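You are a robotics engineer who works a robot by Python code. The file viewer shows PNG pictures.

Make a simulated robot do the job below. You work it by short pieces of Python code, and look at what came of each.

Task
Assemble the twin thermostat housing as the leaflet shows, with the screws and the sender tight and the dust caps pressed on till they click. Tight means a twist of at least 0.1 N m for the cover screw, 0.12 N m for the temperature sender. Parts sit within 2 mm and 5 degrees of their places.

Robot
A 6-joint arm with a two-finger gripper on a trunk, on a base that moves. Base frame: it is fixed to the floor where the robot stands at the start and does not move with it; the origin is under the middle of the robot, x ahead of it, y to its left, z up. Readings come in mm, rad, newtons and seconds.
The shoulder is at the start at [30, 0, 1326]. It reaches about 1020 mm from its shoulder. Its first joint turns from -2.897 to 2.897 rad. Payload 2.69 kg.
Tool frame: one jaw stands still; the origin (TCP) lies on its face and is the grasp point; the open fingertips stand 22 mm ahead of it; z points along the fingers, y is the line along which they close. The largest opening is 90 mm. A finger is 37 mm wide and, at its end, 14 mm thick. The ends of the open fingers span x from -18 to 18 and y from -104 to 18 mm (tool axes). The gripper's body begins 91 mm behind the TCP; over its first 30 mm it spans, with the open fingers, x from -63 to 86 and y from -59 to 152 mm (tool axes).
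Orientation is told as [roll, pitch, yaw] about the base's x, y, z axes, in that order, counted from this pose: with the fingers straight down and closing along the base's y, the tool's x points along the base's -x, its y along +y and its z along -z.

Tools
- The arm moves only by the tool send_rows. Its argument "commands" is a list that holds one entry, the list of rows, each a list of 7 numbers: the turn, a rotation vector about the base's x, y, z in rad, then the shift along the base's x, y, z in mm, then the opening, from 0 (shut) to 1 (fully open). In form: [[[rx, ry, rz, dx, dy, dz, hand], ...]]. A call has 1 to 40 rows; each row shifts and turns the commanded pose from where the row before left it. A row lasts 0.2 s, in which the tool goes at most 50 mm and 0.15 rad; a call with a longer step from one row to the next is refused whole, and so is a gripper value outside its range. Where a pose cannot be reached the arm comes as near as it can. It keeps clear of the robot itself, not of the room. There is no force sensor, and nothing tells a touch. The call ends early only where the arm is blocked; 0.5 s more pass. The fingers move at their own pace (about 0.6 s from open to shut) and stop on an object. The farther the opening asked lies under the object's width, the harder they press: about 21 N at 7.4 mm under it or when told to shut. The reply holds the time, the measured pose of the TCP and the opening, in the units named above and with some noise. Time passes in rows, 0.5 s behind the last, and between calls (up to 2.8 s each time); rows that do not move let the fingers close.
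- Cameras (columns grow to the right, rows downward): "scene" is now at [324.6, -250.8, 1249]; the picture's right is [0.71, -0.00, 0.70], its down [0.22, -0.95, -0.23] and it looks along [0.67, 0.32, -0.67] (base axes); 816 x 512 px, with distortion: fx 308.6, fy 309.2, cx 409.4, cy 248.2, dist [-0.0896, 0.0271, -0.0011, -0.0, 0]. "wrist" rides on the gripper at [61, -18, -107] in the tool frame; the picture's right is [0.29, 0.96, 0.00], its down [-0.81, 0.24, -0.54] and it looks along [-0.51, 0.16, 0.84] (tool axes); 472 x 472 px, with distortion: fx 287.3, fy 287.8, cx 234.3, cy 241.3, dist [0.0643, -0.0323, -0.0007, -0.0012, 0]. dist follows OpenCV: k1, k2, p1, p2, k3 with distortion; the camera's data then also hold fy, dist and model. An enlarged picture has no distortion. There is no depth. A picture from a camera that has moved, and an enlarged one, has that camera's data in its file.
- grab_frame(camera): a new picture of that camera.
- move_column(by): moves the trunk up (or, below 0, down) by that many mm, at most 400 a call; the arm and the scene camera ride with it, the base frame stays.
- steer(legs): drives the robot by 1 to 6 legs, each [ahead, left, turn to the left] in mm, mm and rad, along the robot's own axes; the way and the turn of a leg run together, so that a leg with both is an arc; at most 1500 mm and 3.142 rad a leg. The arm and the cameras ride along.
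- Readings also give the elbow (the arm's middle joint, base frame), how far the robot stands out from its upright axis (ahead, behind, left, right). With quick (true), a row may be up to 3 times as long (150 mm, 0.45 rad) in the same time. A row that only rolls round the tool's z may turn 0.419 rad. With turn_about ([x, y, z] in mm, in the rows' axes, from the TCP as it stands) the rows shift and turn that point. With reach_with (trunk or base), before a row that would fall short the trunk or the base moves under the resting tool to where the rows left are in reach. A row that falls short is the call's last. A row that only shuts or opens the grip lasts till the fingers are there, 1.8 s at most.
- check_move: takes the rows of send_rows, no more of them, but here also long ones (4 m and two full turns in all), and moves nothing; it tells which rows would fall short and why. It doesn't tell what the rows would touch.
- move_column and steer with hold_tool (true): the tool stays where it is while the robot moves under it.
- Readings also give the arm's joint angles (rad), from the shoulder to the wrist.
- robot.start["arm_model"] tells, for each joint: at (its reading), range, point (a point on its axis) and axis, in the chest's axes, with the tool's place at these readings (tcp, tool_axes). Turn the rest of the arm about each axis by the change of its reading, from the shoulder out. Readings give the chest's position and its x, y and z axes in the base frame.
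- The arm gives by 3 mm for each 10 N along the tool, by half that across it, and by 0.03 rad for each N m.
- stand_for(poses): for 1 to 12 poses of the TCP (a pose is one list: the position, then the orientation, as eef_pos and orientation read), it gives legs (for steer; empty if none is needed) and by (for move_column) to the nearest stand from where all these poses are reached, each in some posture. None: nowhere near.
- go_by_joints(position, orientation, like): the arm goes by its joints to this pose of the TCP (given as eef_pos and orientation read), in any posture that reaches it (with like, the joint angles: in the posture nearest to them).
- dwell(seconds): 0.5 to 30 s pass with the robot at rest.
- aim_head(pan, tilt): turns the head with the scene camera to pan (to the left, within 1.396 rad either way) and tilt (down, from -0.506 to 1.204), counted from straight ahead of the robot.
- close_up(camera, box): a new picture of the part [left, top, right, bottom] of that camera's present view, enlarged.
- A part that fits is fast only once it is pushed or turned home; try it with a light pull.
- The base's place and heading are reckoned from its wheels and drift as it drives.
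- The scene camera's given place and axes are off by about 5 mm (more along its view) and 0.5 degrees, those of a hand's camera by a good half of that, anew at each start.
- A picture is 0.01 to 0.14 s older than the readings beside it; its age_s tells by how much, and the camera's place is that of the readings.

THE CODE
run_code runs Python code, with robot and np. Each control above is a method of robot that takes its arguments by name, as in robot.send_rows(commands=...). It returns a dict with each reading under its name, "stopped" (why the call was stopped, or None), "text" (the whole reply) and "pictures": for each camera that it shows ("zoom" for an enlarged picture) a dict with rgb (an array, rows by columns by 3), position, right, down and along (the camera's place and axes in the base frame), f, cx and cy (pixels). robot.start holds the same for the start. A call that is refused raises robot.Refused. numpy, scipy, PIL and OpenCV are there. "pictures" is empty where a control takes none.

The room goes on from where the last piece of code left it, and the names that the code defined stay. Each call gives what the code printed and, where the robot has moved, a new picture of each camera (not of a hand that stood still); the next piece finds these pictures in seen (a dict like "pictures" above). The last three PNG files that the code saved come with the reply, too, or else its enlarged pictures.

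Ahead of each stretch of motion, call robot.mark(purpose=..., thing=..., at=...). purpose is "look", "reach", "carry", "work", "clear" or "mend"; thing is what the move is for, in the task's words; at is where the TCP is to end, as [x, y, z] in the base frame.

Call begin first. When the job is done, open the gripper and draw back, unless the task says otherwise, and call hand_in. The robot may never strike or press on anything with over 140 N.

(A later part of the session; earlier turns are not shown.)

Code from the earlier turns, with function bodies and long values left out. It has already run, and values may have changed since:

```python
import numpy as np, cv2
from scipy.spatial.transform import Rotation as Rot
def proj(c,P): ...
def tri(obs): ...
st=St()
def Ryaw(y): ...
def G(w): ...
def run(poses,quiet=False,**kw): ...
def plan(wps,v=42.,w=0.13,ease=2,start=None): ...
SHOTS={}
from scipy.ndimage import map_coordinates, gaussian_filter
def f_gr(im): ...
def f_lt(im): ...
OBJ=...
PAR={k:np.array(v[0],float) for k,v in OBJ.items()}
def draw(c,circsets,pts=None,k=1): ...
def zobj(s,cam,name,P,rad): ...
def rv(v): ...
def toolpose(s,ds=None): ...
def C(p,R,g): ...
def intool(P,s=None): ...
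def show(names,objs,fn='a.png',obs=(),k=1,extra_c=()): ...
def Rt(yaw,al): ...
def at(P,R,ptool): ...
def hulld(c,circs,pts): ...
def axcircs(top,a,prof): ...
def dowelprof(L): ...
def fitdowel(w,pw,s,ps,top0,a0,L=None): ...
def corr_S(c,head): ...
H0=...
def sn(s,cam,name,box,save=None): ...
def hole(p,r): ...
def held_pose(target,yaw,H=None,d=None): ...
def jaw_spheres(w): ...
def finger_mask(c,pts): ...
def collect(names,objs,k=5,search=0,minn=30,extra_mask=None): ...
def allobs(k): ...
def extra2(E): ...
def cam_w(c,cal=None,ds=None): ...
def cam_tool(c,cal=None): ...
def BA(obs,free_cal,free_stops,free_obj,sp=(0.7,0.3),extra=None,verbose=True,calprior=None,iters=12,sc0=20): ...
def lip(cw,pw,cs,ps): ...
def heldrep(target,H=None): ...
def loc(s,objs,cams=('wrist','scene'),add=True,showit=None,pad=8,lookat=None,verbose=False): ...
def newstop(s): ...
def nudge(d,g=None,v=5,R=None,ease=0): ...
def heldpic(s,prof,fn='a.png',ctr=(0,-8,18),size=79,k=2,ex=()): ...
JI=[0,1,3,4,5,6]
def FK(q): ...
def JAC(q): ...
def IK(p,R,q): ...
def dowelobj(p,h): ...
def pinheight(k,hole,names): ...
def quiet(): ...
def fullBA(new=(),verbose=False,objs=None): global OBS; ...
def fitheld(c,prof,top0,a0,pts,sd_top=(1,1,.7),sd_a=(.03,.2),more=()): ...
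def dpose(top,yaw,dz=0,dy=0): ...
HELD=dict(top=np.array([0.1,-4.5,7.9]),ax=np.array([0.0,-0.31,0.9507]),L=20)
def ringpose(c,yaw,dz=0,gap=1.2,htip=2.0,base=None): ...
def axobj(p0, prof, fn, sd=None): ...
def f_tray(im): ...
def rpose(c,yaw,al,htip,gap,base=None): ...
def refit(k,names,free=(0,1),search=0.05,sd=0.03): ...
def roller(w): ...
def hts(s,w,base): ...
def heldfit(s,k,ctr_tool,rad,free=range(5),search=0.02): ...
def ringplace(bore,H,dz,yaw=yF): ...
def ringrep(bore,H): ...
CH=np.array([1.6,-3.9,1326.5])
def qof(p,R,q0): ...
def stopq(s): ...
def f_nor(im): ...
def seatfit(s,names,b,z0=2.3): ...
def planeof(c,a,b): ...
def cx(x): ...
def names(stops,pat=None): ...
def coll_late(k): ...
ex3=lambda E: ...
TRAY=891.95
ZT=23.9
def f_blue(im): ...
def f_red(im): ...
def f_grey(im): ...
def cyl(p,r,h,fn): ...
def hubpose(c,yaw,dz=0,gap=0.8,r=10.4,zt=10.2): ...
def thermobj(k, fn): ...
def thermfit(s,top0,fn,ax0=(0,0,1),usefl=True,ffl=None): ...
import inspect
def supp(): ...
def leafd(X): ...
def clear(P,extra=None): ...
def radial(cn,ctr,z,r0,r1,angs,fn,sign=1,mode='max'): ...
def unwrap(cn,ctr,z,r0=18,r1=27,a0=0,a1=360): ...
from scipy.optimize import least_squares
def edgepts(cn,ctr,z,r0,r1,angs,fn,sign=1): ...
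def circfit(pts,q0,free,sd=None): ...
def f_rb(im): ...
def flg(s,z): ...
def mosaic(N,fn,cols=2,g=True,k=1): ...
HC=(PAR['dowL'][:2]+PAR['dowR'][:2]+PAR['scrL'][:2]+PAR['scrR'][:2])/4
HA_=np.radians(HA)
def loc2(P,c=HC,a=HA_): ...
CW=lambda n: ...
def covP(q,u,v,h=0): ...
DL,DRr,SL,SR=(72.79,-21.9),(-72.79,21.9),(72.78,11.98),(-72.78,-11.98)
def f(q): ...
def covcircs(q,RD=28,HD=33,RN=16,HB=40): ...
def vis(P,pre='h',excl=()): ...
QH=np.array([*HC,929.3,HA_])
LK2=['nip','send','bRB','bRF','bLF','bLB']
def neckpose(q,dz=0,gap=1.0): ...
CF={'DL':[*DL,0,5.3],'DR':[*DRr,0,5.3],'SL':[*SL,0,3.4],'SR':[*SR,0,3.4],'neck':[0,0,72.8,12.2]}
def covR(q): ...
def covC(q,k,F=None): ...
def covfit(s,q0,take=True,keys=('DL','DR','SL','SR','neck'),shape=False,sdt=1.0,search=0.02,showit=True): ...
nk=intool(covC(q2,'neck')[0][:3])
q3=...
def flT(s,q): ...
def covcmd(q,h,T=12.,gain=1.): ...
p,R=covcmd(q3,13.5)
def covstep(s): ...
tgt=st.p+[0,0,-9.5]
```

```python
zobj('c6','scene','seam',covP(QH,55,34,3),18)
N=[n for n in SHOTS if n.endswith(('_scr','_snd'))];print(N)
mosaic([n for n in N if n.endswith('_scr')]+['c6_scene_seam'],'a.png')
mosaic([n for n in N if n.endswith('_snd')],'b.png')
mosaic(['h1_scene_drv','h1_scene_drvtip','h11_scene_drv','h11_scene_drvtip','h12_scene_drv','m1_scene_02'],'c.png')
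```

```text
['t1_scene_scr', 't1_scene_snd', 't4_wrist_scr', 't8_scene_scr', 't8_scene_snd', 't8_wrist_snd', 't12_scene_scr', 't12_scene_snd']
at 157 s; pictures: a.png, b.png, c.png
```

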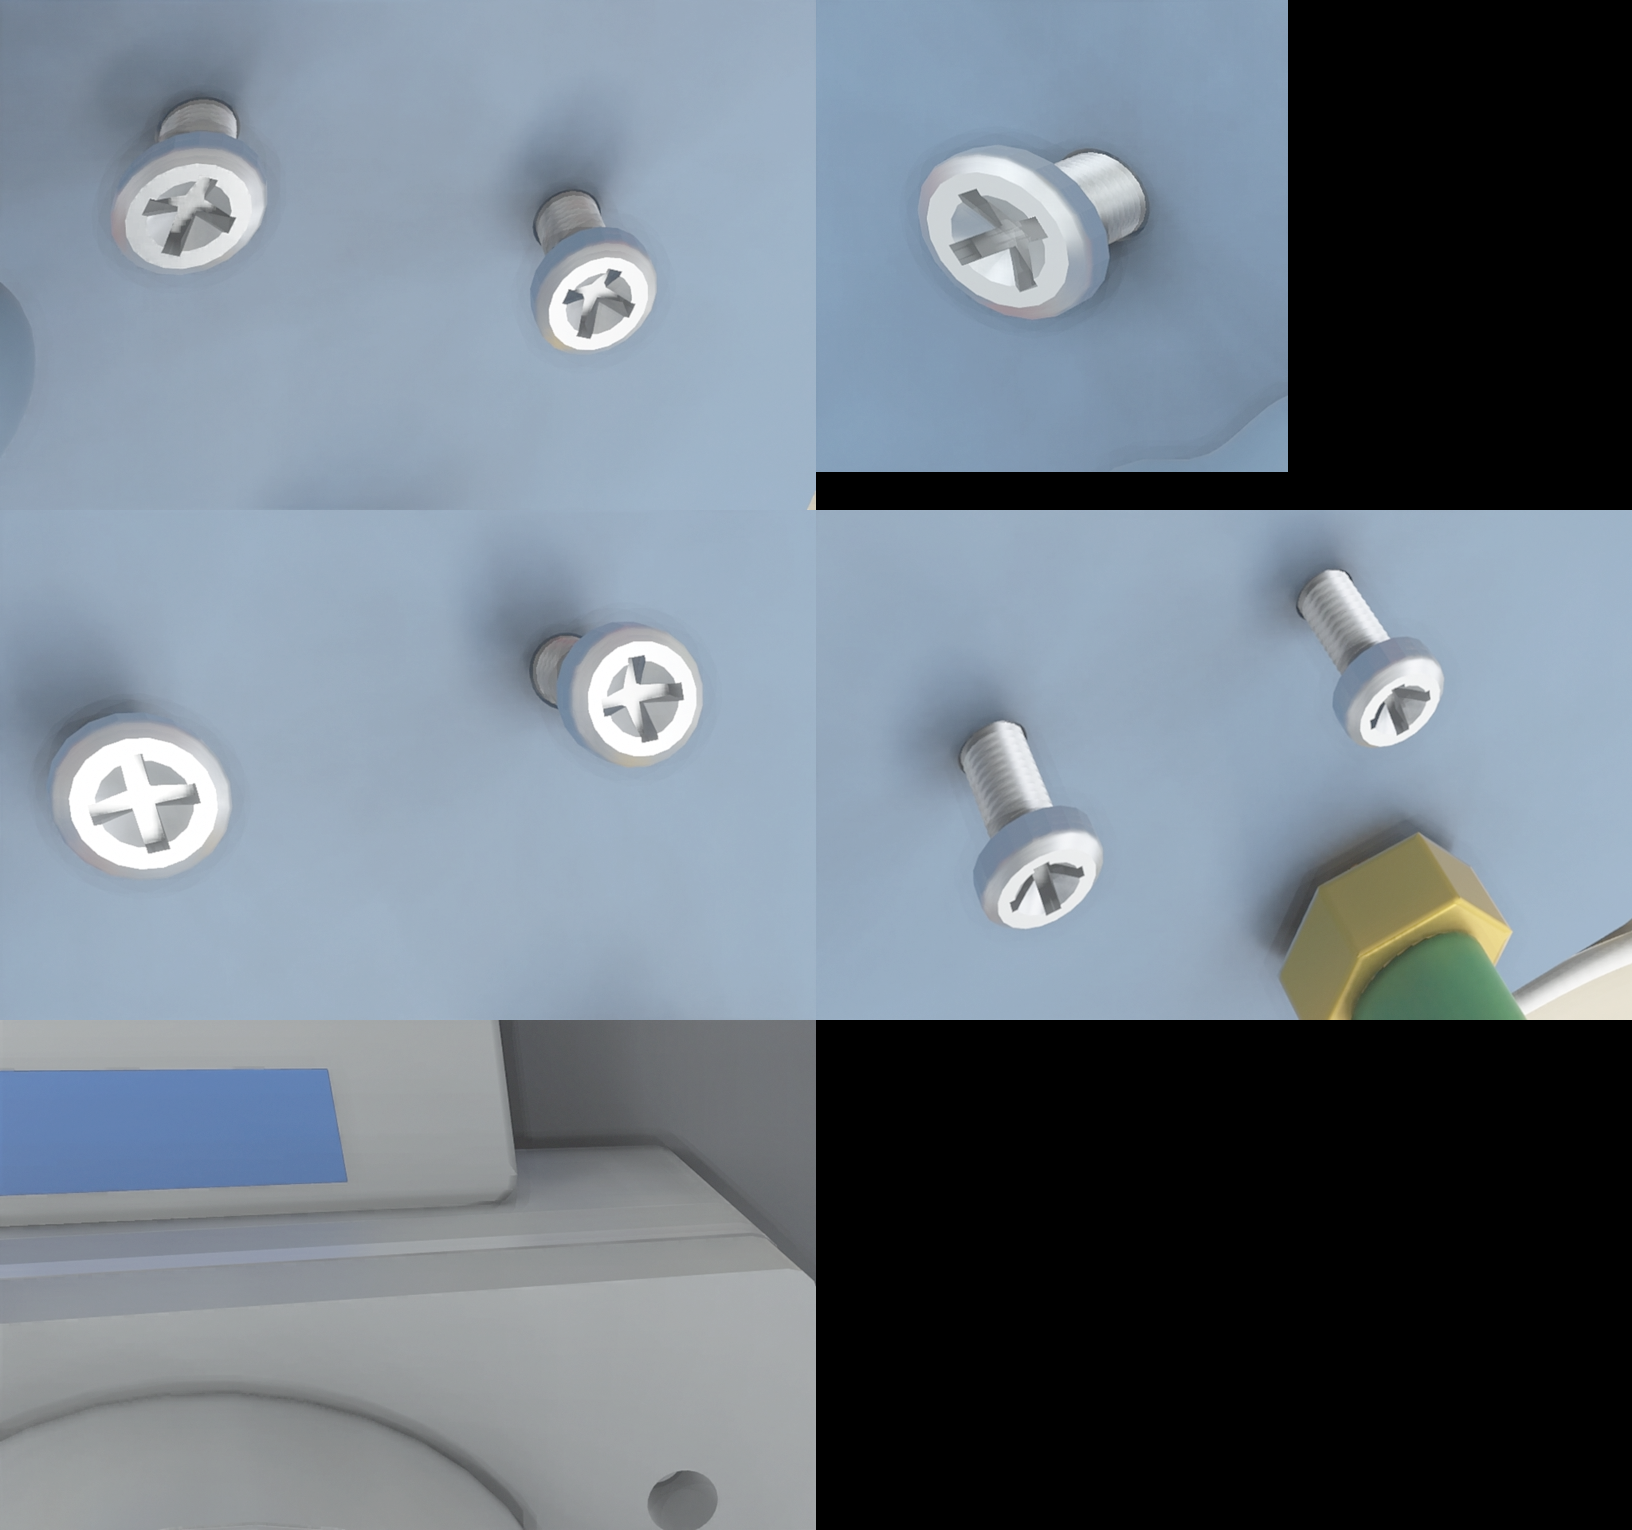

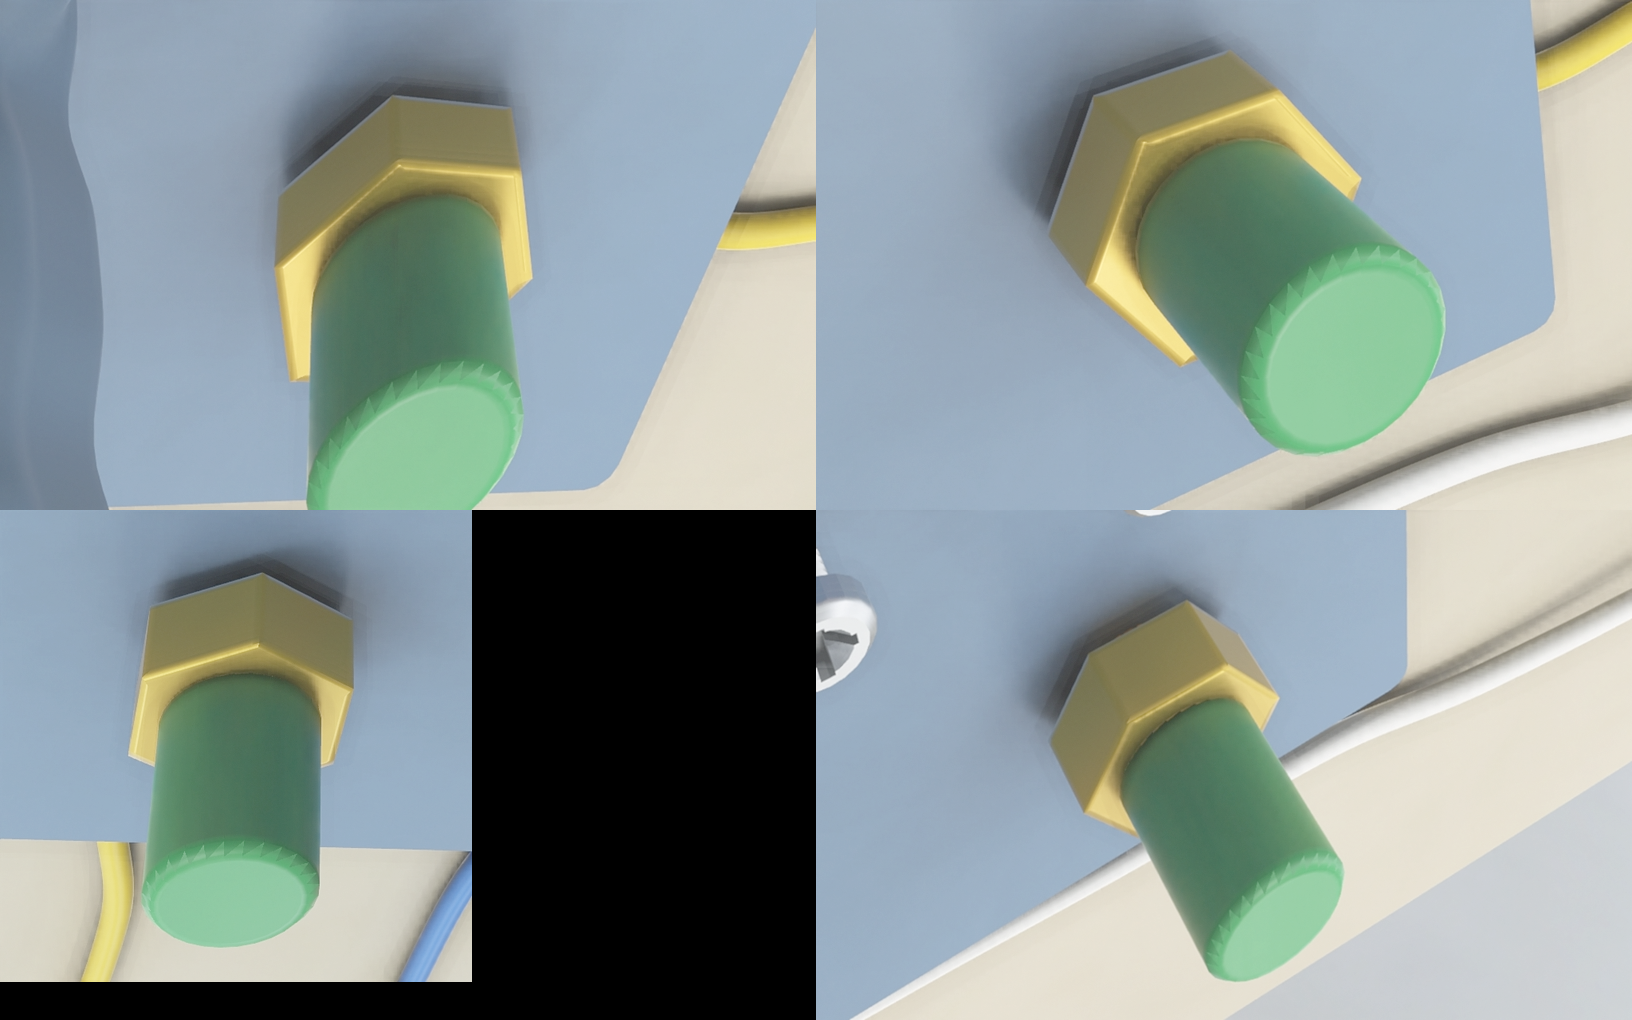

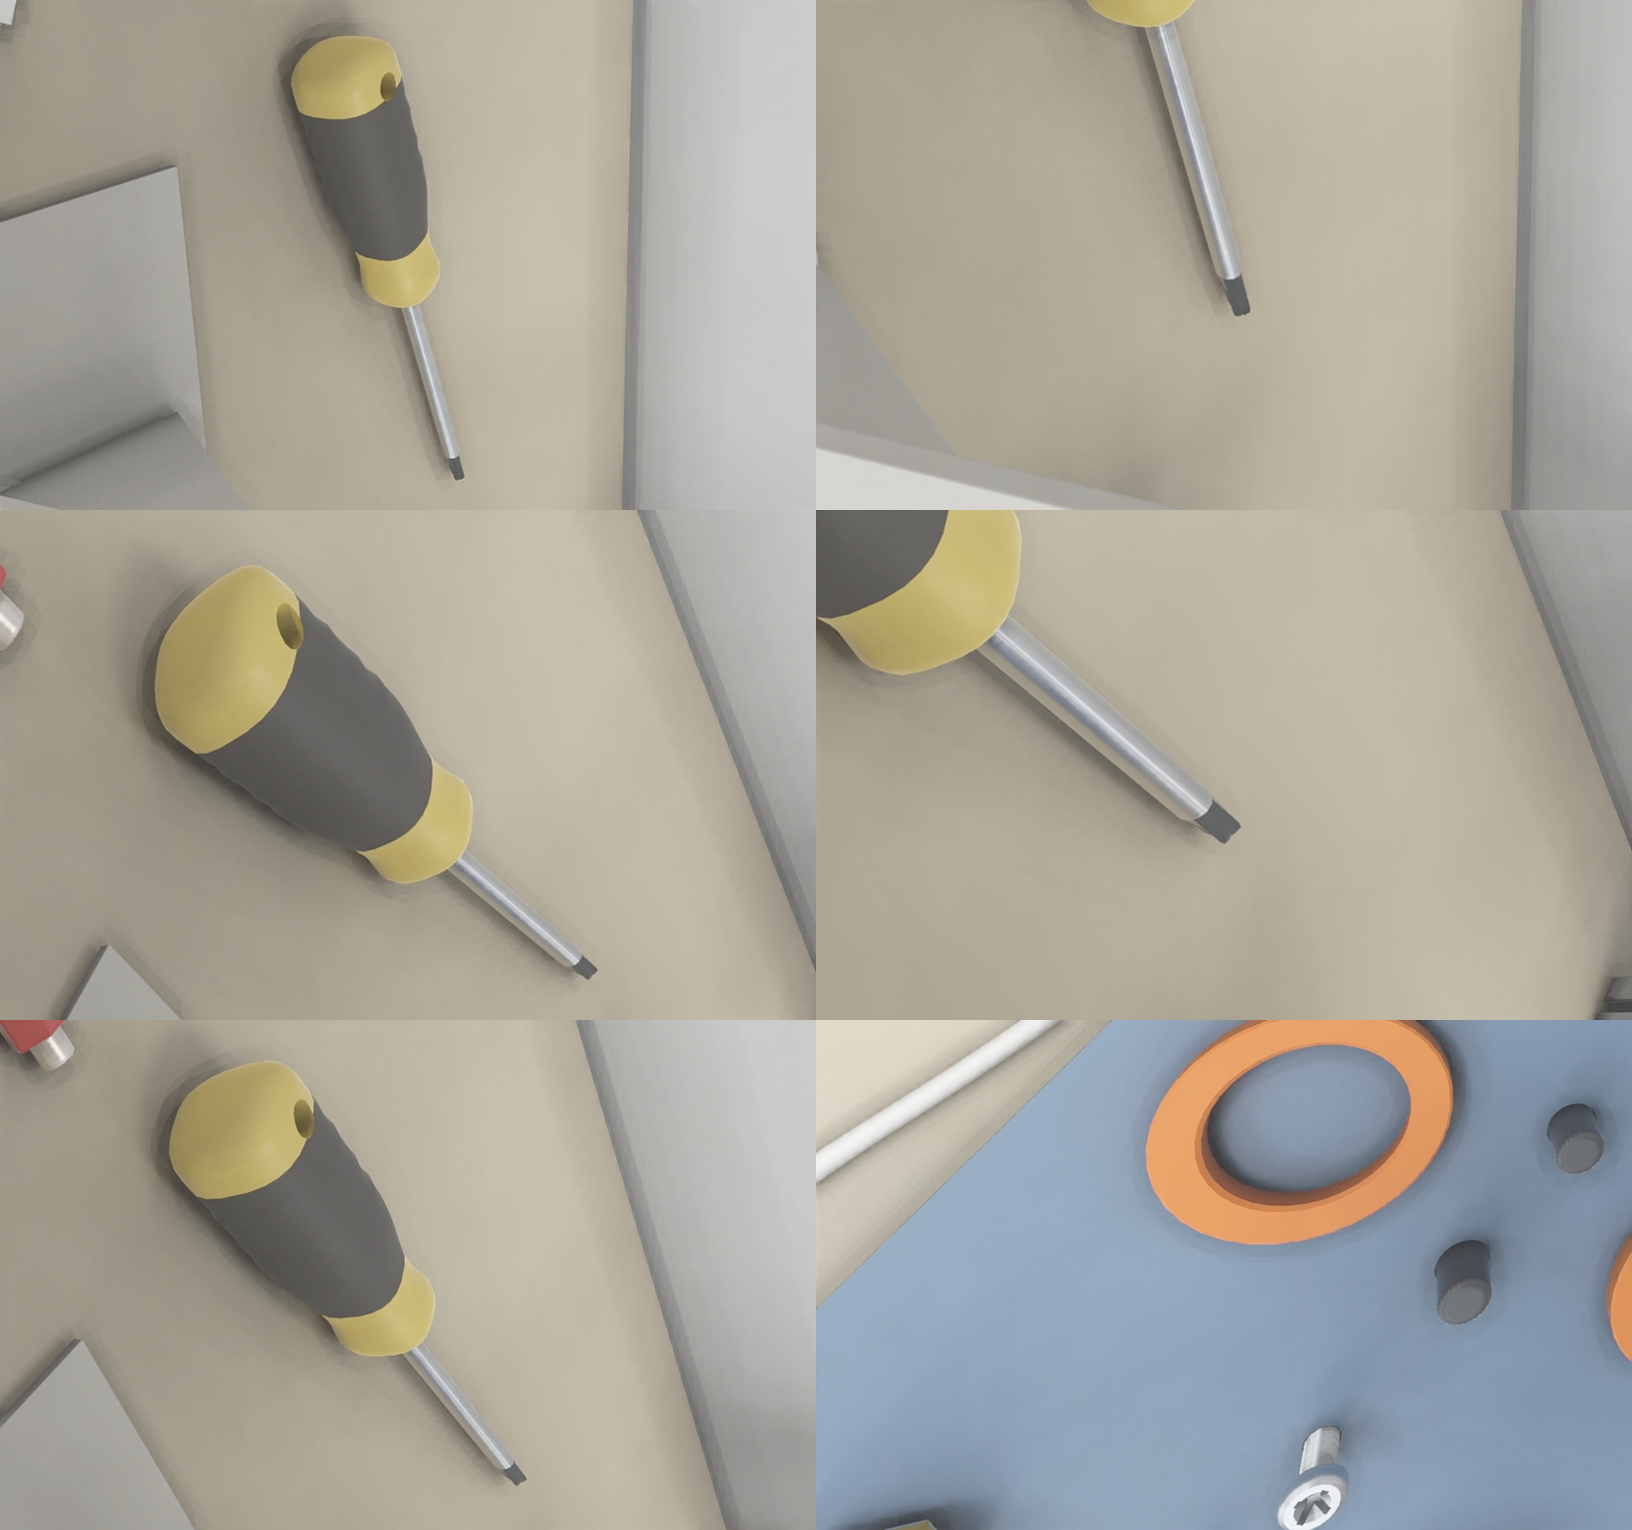

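```python
s1=tri([(CW('t1_scene_scr'),189,216),(CW('t4_wrist_scr'),997,238-0) if False else (CW('t4_wrist_scr'),997-816,238),(CW('t8_scene_scr'),143,803-510),(CW('t12_scene_scr'),1047-816,889-510)]);print('s1',s1)
s2=tri([(CW('t1_scene_scr'),598,304),(CW('t8_scene_scr'),642,698-510),(CW('t12_scene_scr'),1398-816,709-510)]);print('s2',s2)
print('snd',tri([(CW('t8_scene_snd'),1356-816,358),(CW('t8_wrist_snd'),230,902-510),(CW('t12_scene_snd'),1282-816,927-510)]))
print('tip',tri([(CW('h1_scene_drvtip'),1241-816,314),(CW('h11_scene_drvtip'),1234-816,834-510),(CW('h12_scene_drv'),521,1479-1020)]))
print('root',tri([(CW('h1_scene_drv'),411,304),(CW('h11_scene_drv'),453,859-510),(CW('h12_scene_drv'),409,1347-1020)]))
print('hole',tri([(CW('h1_scene_drv'),388,87),(CW('h11_scene_drv'),289,627-510),(CW('h12_scene_drv'),304,1119-1020)]))
mosaic(['h1_wrist_drv','h11_wrist_drv','h11_scene','h12_scene'],'a.png')
```

```text
s1 (array([ 522.78, -388.79,  909.29]), [0.05, 0.19, 0.19, 0.09])
s2 (array([ 524.45, -423.55,  909.34]), [0.14, 0.1, 0.09])
snd (array([ 474.6 , -425.91,  927.43]), [0.17, 0.14, 0.16])
tip (array([848.71,  22.14, 883.61]), [0.77, 0.32, 0.91])
root (array([810.25, 119.86, 897.61]), [0.67, 0.39, 0.39])
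hole (array([793.66, 205.51, 909.81]), [0.18, 0.36, 0.34])
at 157 s; pictures: a.png
```

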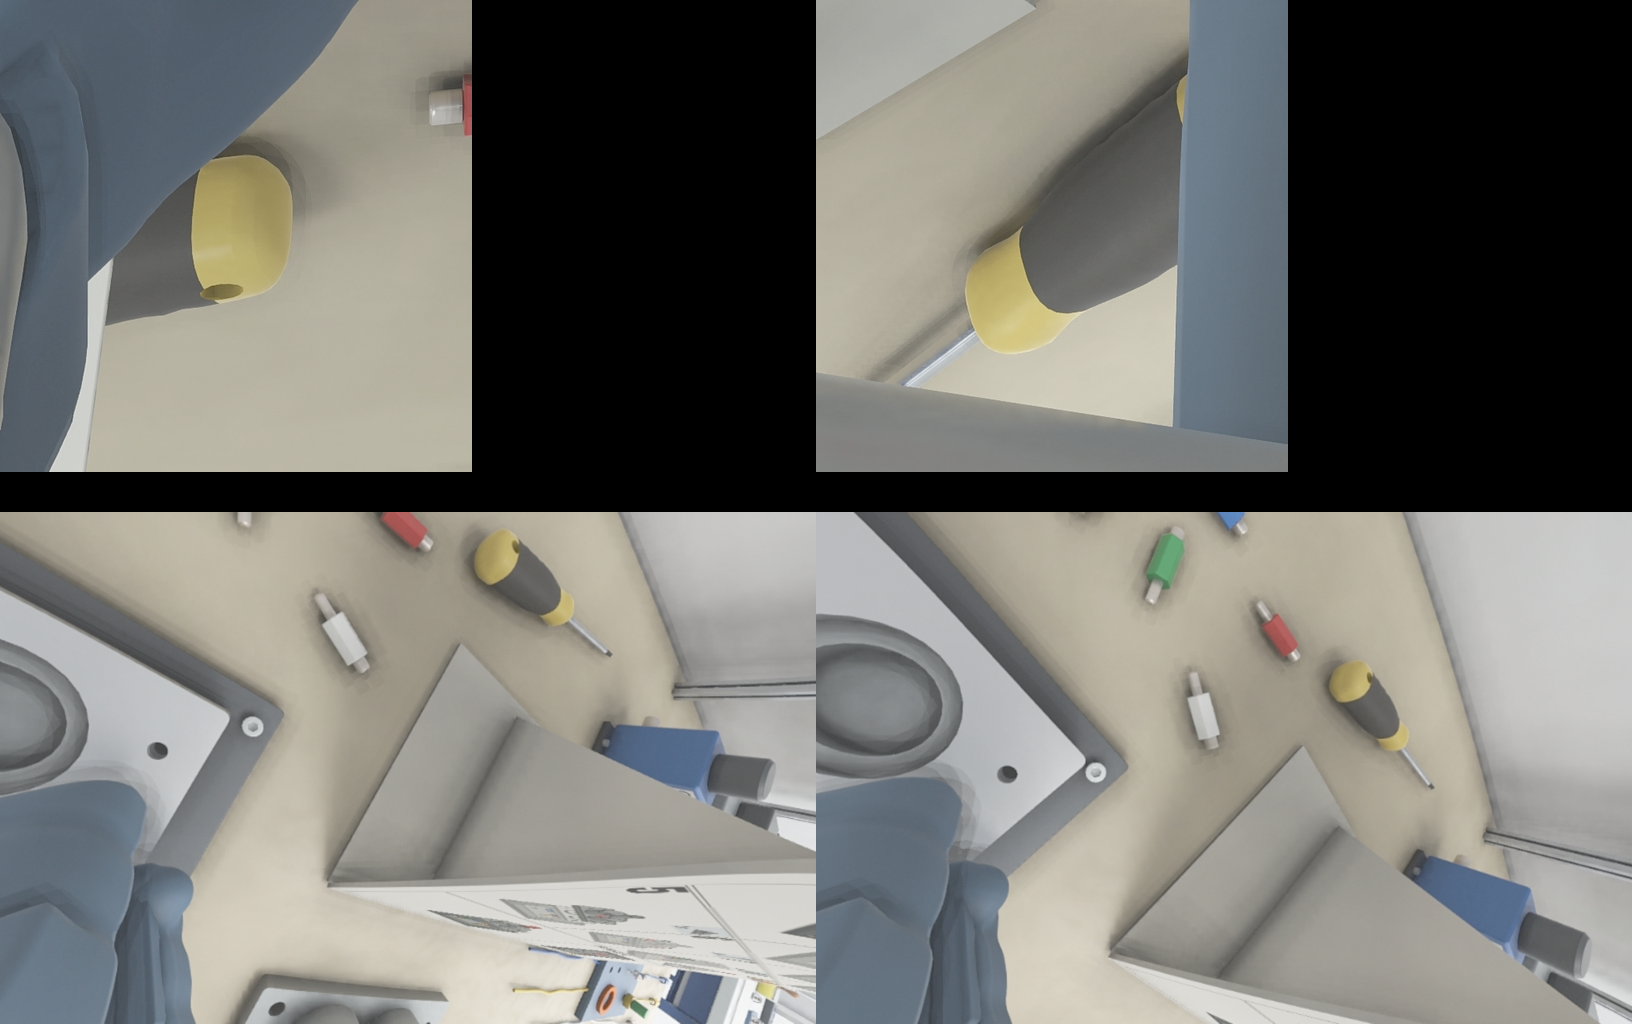

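```python
print(HELD,H0 if isinstance(H0,dict) else '')
SP=[(0,4.5),(1.4,5.9),(4.4,5.9),(4.4,3),(17.3,3)]
def scrC(top,prof=SP,a=(0,0,-1)): return [[c] for c in axcircs(top,a,prof)]
mosaic([draw(CW(n),scrC(s1[0])+scrC(s2[0])) for n in('t1_scene_scr','t4_wrist_scr','t8_scene_scr','t12_scene_scr')],'a.png')
SN=[(0,7.2),(1.5,8.7),(24,8.7),(24,13),(35,13)]
snd=np.array([474.6,-425.9,927.4])
mosaic([draw(CW(n),scrC(snd,SN)) for n in('t1_scene_snd','t8_scene_snd','t8_wrist_snd','t12_scene_snd')],'b.png')
```

```text
{'top': array([ 0.17, -4.41,  8.36]), 'ax': array([ 0.  , -0.38,  0.92]), 'L': 20} {'dowL': array([596.37, 451.32, 931.  ]), 'dowR': array([549.52, 307.3 , 931.  ]), 'scrL': array([562.49, 452.43, 931.  ]), 'scrR': array([582.96, 306.  , 931.  ]), 'boreL': array([573.19, 409.91, 931.  ]), 'boreR': array([571.55, 347.31, 931.  ]), 'send': array([496.25, 421.77, 915.  ])}
at 157 s; pictures: a.png, b.png
```

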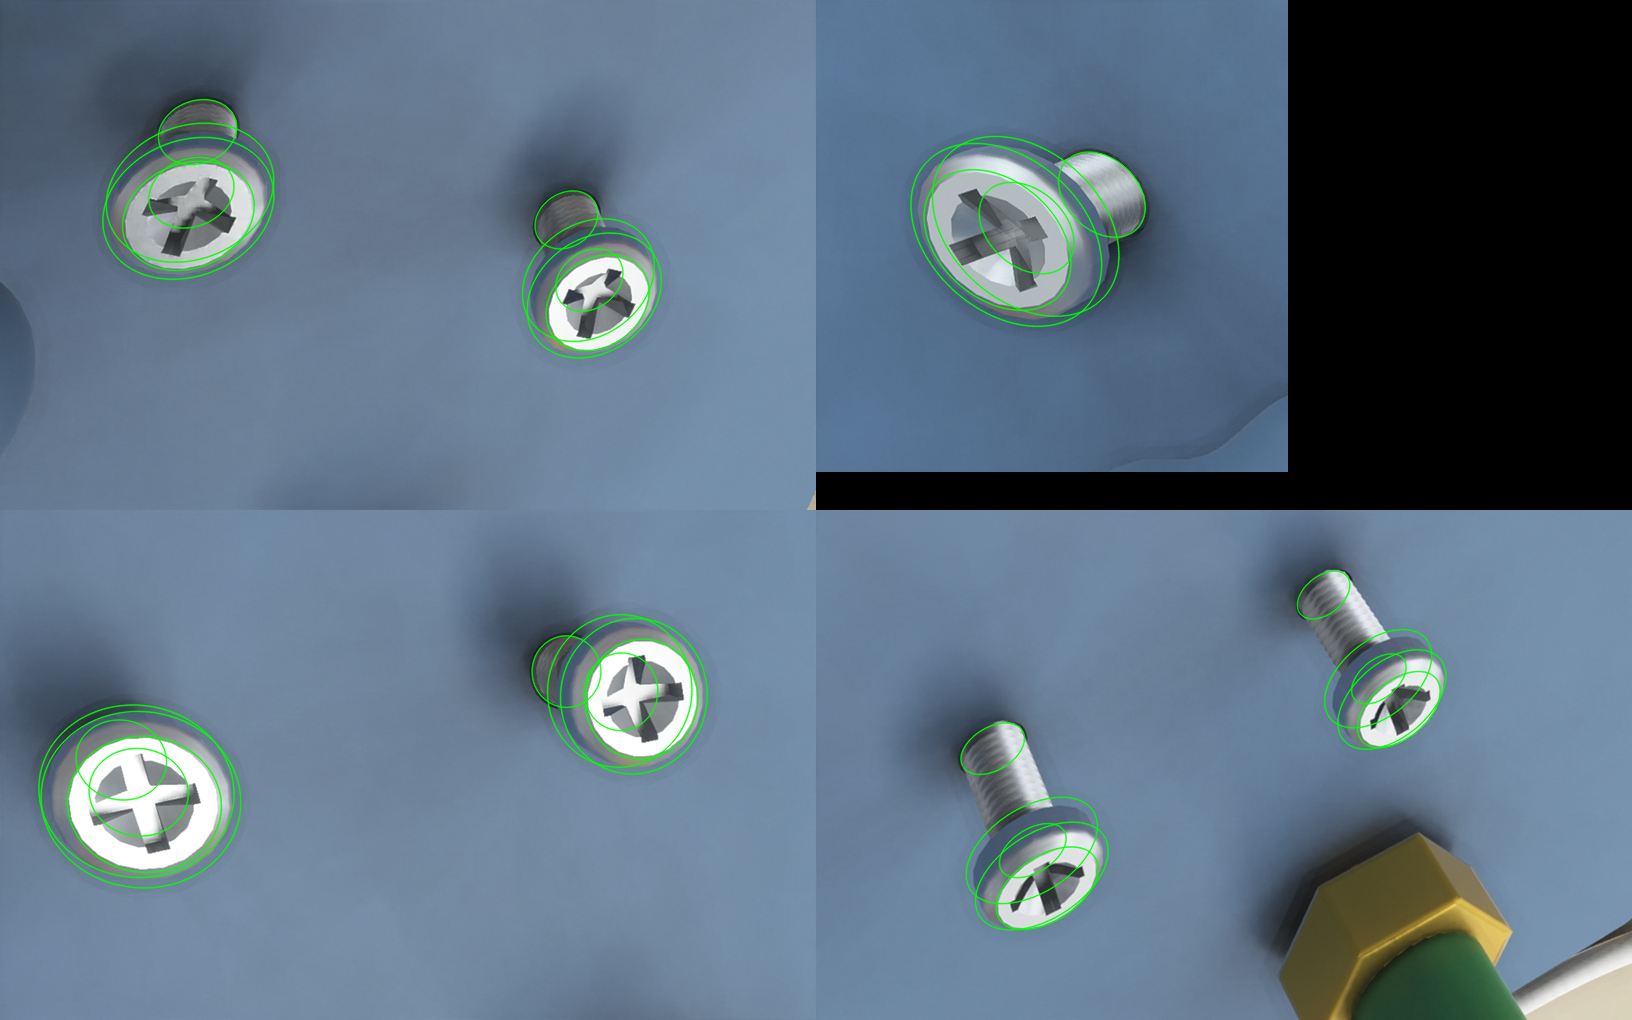

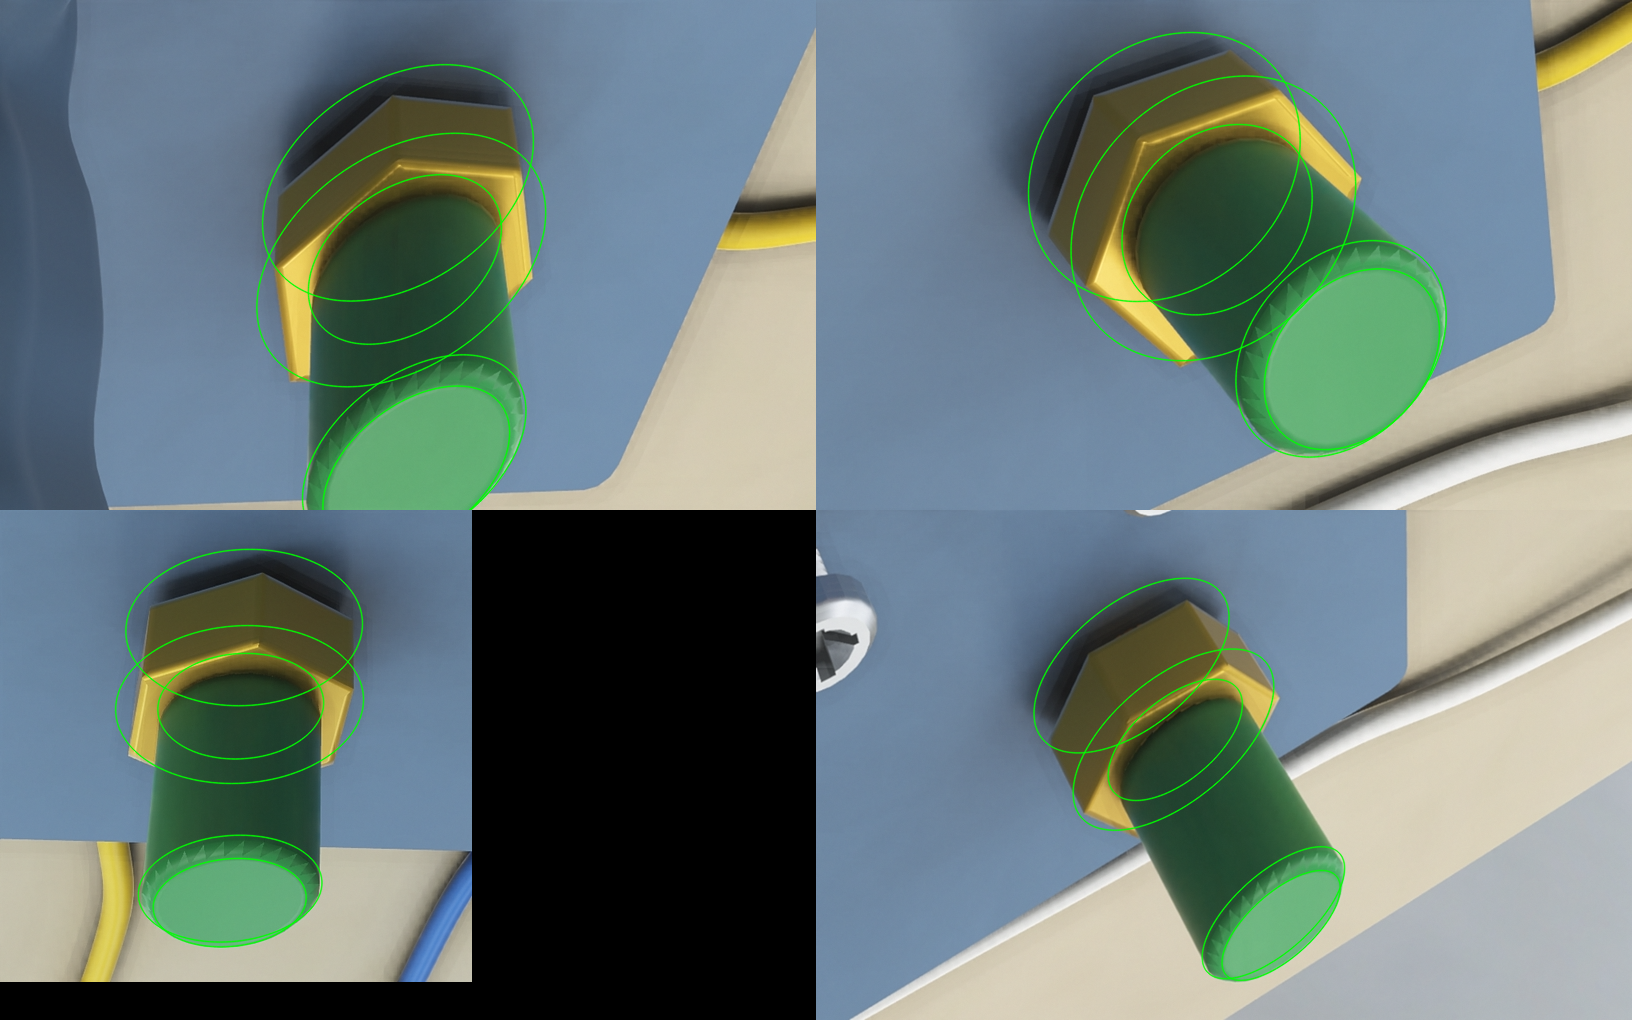

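```python
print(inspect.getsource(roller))
def scr_in_tool(al,xoff,gap=0.,d=2.4,R_=5.35):
    a=np.array([0,-np.sin(al),np.cos(al)]);h=np.array([0,np.cos(al),np.sin(al)])
    def f(x):
        top=np.array([xoff,x[0],x[1]]);c=np.array(roller(x[2]),float);Pd=top+a*d
        return [(top+a*1.3+h*R_)[1]-0.2,(c-Pd)@a,(Pd-c)@h-R_-7]
    x=least_squares(f,[-5,5,9]).x;top=np.array([xoff,x[0],x[1]])
    return top-h*gap,a,x[2],(np.array([0,0,ZT])-top)@a
alS=np.radians(12);yS=np.radians(105)
print(scr_in_tool(alS,7.5))
S1=s1[0];S2=s2[0];FT=941.4
hL=covP(QH,*SL,FT-929.3);hR=covP(QH,*SR,FT-929.3);print(hL,hR)
q0=np.array(st.last['joint angles'])
for nm,top,xo in(('s1',S1,7.5),('s2',S2,-7.5),('L',hL+[0,0,17],7.5),('R',hR+[0,0,17],-7.5),('Rhi',hR+[0,0,45],-7.5)):
    p,R=at(top,Rt(yS,alS),scr_in_tool(alS,xo)[0]);print(nm,p,np.round(qof(p,R,q0),2) if True else '',clear([(p,R,0)]))
for k,P_ in(('sc1',S1),('sc2',S2)):
    OBJ[k]=([*P_,4.35],lambda q:[tuple(q)],f_lt,np.array([1,1,1,.2]));PAR[k]=np.array(OBJ[k][0])
OBJ['sdt']=cyl(snd-[0,0,1.5],8.4,18,f_gr);PAR['sdt']=np.array(OBJ['sdt'][0]);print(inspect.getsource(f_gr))
refit('sdt',['t1_scene_snd','t8_scene_snd','t8_wrist_snd','t12_scene_snd'],free=(0,1,2,3,4),search=0.004);
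for k in('sc1','sc2'): refit(k,['t1_scene_scr','t8_scene_scr','t12_scene_scr']+(['t4_wrist_scr'] if k=='sc1' else []),free=(0,1,2,3),search=0.002)
```

```text
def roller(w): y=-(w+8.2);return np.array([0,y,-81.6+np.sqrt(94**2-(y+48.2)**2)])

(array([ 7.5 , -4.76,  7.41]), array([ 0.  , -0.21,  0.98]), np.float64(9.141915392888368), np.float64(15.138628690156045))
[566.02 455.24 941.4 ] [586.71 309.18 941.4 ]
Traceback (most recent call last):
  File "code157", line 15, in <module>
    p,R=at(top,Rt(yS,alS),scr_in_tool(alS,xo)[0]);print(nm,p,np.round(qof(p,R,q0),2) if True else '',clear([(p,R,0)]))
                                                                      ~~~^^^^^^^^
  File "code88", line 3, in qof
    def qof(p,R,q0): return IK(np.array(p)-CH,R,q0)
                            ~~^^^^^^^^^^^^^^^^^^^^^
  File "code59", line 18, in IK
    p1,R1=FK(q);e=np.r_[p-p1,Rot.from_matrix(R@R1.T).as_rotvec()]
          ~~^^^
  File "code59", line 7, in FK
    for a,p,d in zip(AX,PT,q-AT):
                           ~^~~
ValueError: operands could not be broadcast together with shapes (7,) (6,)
at 157 s; pictures: none, as the robot has not moved
```

```python
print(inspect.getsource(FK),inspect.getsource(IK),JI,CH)
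q0=np.array(st.last['joint angles'])[JI]
for nm,top,xo in(('s1',S1,7.5),('s2',S2,-7.5),('L',hL+[0,0,17],7.5),('R',hR+[0,0,17],-7.5),('Rhi',hR+[0,0,45],-7.5)):
    p,R=at(top,Rt(yS,alS),scr_in_tool(alS,xo)[0]);print(nm,p,qof(p,R,q0),clear([(p,R,0)]))
for k,P_ in(('sc1',S1),('sc2',S2)):
    OBJ[k]=([*P_,4.35],lambda q:[tuple(q)],f_lt,np.array([1,1,1,.2]));PAR[k]=np.array(OBJ[k][0])
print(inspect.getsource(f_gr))
OBJ['sdt']=cyl(snd-[0,0,1.5],8.4,18,f_gr);PAR['sdt']=np.array(OBJ['sdt'][0])
refit('sdt',['t1_scene_snd','t8_scene_snd','t8_wrist_snd','t12_scene_snd'],free=(0,1,2,3,4),search=0.004);
for k in('sc1','sc2'): refit(k,['t1_scene_scr','t8_scene_scr','t12_scene_scr']+(['t4_wrist_scr'] if k=='sc1' else []),free=(0,1,2,3),search=0.002)
```

```text
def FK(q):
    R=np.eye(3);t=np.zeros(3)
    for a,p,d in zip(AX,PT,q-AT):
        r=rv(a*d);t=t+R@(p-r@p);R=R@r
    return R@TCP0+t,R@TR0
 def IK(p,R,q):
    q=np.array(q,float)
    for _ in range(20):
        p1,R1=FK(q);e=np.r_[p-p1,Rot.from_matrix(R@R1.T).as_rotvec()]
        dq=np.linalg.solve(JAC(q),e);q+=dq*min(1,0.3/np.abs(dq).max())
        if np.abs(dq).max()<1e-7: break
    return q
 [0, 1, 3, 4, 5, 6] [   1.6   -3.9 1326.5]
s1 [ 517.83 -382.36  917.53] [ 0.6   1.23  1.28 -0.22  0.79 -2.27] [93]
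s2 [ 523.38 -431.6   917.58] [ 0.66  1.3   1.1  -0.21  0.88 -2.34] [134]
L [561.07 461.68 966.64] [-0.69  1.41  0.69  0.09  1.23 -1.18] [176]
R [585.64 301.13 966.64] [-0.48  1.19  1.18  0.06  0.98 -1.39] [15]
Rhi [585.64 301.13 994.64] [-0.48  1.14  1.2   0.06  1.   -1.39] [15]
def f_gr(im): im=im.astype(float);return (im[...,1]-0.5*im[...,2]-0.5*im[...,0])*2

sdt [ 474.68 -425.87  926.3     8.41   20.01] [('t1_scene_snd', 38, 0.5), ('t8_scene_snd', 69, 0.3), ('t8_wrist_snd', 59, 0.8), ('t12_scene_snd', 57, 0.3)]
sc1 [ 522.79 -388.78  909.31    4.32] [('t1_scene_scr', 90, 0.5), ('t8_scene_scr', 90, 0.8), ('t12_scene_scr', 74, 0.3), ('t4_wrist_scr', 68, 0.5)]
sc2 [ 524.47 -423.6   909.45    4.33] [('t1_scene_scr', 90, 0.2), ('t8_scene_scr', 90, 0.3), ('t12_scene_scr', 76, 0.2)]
at 157 s; pictures: none, as the robot has not moved
```

```python
p0=st.p.copy();ey=st.R[:,1].copy();ey[2]=0
robot.mark(purpose='clear',thing='cover',at=[float(x) for x in p0+ey*3+[0,0,46]])
run([(p0+[0,0,3.5],st.R,G(40))],quiet=True)
st.dp=np.array([0.3,-0.8,-2.4]);st.dR=rv(np.array([-3,1,5.])/1000)
def scrpose(top,xo,gap,dz=0,yaw=None): return at(np.array(top)+[0,0,dz],Rt(yS if yaw is None else yaw,alS),scr_in_tool(alS,xo,gap)[0])
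p,R=scrpose(S1,7.5,2.0,dz=22)
W=[(p0+ey*2+[0,0,10],st.R,G(40)),(p0+ey*4+[0,0,44],st.R,G(40)),([505,290,1058],Ryaw(np.radians(97)),G(30)),([478,100,1040],Rt(np.radians(100),0.08),G(17)),([478,-230,1005],Rt(np.radians(104),0.18),G(17)),([510,-372,962],R,G(17)),C(p,R,G(17))]
P=plan(W);cl=clear(P);print(len(P),cl)
TK=['sc1','sc2','sdt','red','yel','hole1','hole2']
if min(cl)>15:
    robot.mark(purpose='reach',thing='cover screw',at=[float(x) for x in P[-1][0]])
    run(P)
    o=loc('t22',TK,showit=['wrist_sc1','scene_hole2'])
    print(intool(S1),scr_in_tool(alS,7.5,1.0)[0])
```

```text
23 [99, 107, 98, 95, 74, 57, 59, 61, 61, 59, 57, 55, 54, 52, 50, 47, 45, 49, 52, 75, 95, 100, 100]
t 163.7 cmd [ 516.2  -383.67  937.13] [0.211, 0.003, 1.838] meas [518.6, -382.8, 937.3] [0.214, 0.002, 1.83] err [2.4  0.87 0.17] w 17.9 chest [4.5, -3.1, 1327.0] J [0.604, 1.171, 0.0, 1.319, -0.227, 0.798, -2.262]
good pts 488 in 8 poor [('wrist_red', 'sc1', 30, 2.5), ('wrist_hole1', 'hole1', 43, 0.7), ('wrist_hole1', 'hole2', 19, 1.5), ('wrist_hole2', 'hole2', 32, 1.5)] DS [ 2.23  0.5  -1.02 -0.44 -0.16 -0.69]
true [ 519.37 -383.27  938.71] [0.2145, 0.0025, 1.8284] cmd-true [-3.17 -0.4  -1.59] [ 0.71 -3.21  9.17]
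[ 6.14 -8.12 28.36] [ 7.5  -5.74  7.2 ]
at 164 s; pictures: scene, wrist, a.png
```

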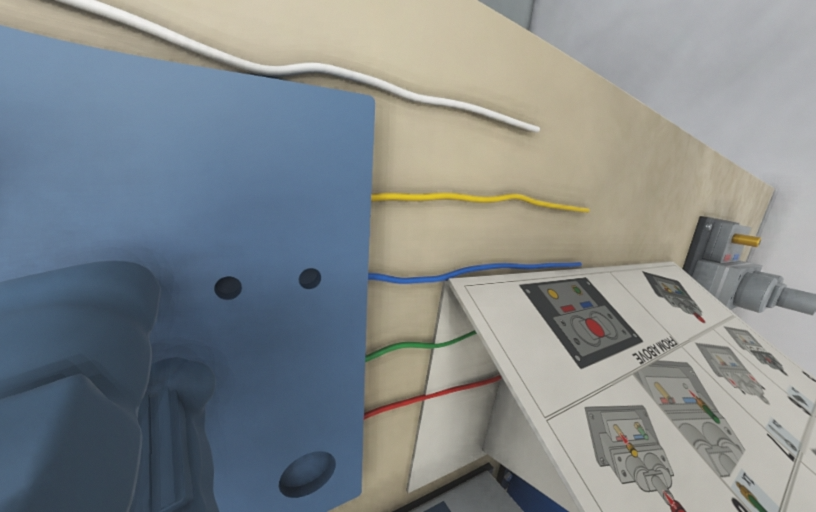

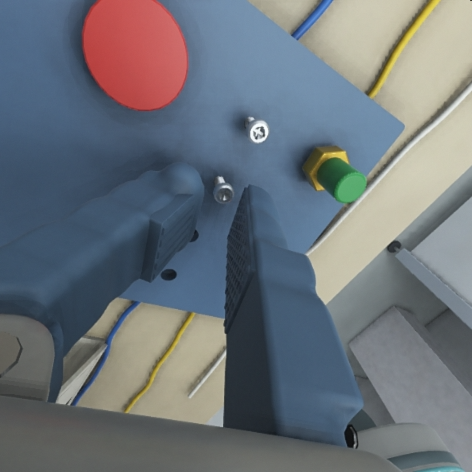

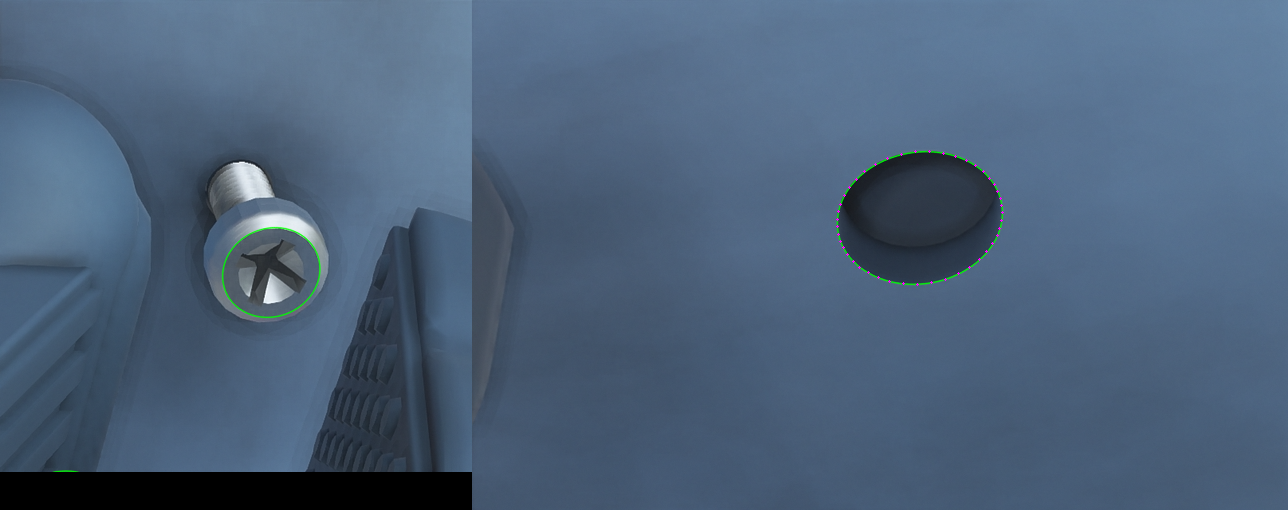

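```python
st.dp=np.array([-2.0,-0.5,-1.8])
p,R=scrpose(S1,7.5,1.6,dz=0.8)
robot.mark(purpose='reach',thing='cover screw',at=[float(x) for x in p])
pc,Rc,g=C(p,R,G(14.5))
run(plan([(np.r_[pc[:2],st.p[2]-7],Rc,G(16)),(pc,Rc,g)],v=9,ease=1))
TK2=['sc2','sdt','red','hole1','hole2']
o=loc('t23',TK2);zobj('t23','wrist','sc1',S1,9);show(['t23_wrist_sc1','t23_scene_hole2'],['sc1','hole2'])
def gapinfo(top,s=None):
    s=s or st.stop;t=intool(top,s);t0,a,w,_=scr_in_tool(alS,t[0]);h=np.array([0,np.cos(alS),np.sin(alS)])
    print('x',t[0].round(2),'gap',((t0-t)@h).round(2),'hand too high by',((t-t0)@a).round(2),'tip h',((toolpose(s)[0]+toolpose(s)[1]@[0,0,ZT])[2]-TRAY).round(2));return (t0-t)@h,(t-t0)@a
gapinfo(S1)
```

```text
t 165.1 cmd [ 514.28 -383.27  916.53] [0.206, 0.0, 1.842] meas [512.9, -381.1, 917.5] [0.207, -0.003, 1.839] err [-1.38  2.17  0.97] w 14.8 chest [4.5, -3.1, 1326.9] J [0.607, 1.203, 0.0, 1.319, -0.229, 0.764, -2.271]
good pts 471 in 7 poor [('wrist_sdt', 'sdt', 65, 0.8), ('wrist_hole1', 'hole1', 45, 1.0), ('wrist_hole2', 'hole2', 27, 1.5)] DS [ 3.12  0.56 -0.72 -0.23 -0.05 -0.61]
true [ 514.9  -381.56  918.52] [0.2071, -0.0004, 1.8382] cmd-true [-0.61 -1.71 -1.99] [-0.27 -1.05  3.57]
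x 9.06 gap 2.56 hand too high by 1.0 tip h 3.18
at 165 s; pictures: scene, wrist, a.png
```

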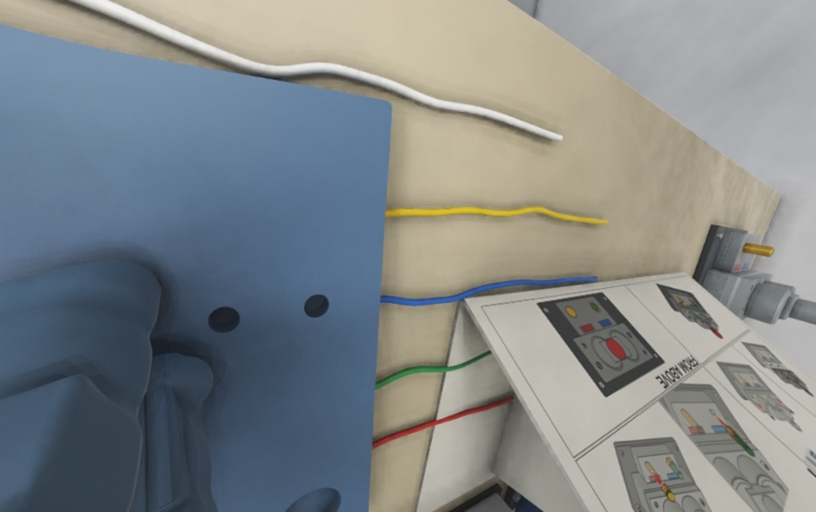

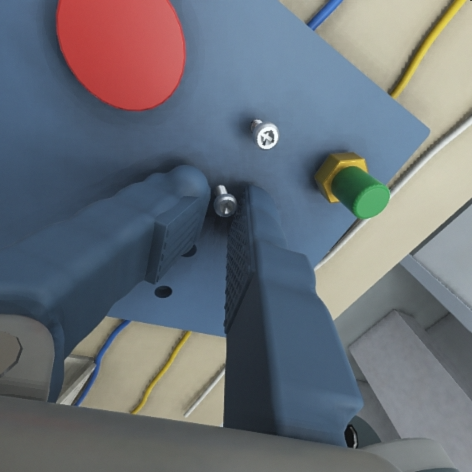

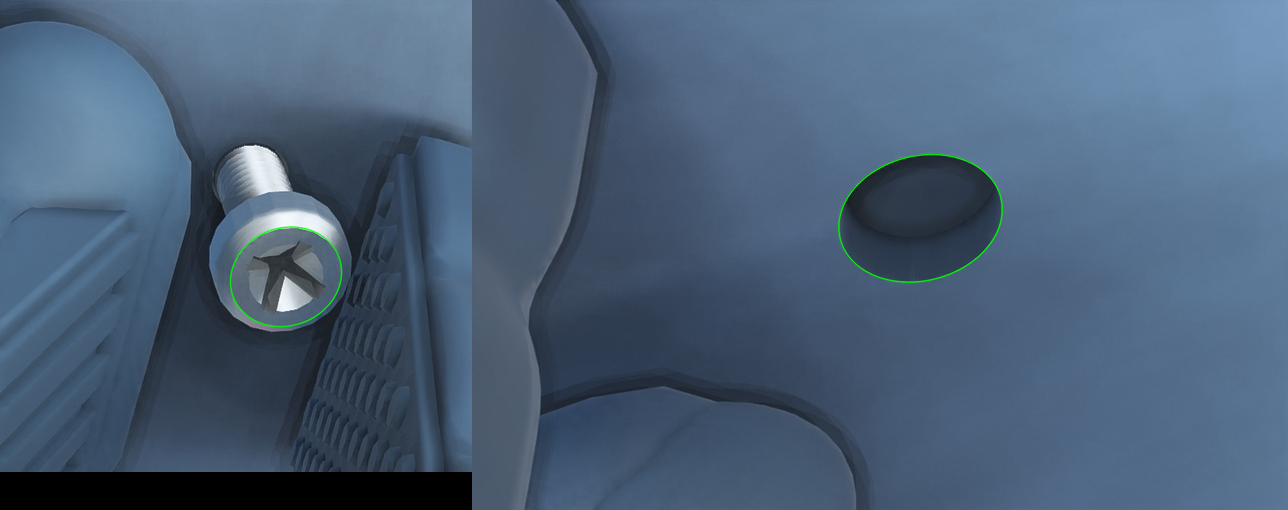

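```python
def hdir(): h=st.R[:,1].copy();h[2]=0;return h/np.linalg.norm(h)
tgt=st.p-hdir()*2.2+st.R[:,0]*1.4+[0,0,-1.2]
robot.mark(purpose='reach',thing='cover screw',at=[float(x) for x in tgt])
run([(tgt,st.R,st.g)])
o=loc('t24',TK2);zobj('t24','wrist','sc1',S1,9);show(['t24_wrist_sc1'],['sc1','hole2'])
gp,hi=gapinfo(S1)
```

```text
t 165.6 cmd [ 516.78 -384.03  915.33] [0.206, 0.0, 1.842] meas [517.9, -382.4, 917.0] [0.207, -0.003, 1.839] err [1.12 1.63 1.67] w 14.8 chest [4.6, -3.2, 1326.9] J [0.606, 1.21, 0.0, 1.304, -0.225, 0.773, -2.272]
good pts 495 in 7 poor [('wrist_sdt', 'sdt', 65, 0.8), ('wrist_hole1', 'hole1', 62, 1.0), ('wrist_hole1', 'hole2', 17, 0.7), ('wrist_hole2', 'hole2', 46, 1.5)] DS [ 2.47  0.86 -0.05 -0.52 -0.13 -0.72]
true [ 518.31 -382.56  917.96] [0.2087, -0.0007, 1.8384] cmd-true [-1.53 -1.47 -2.63] [-0.2  -2.65  3.36]
x 7.2 gap -0.45 hand too high by 0.43 tip h 2.63
at 166 s; pictures: scene, wrist, a.png
```

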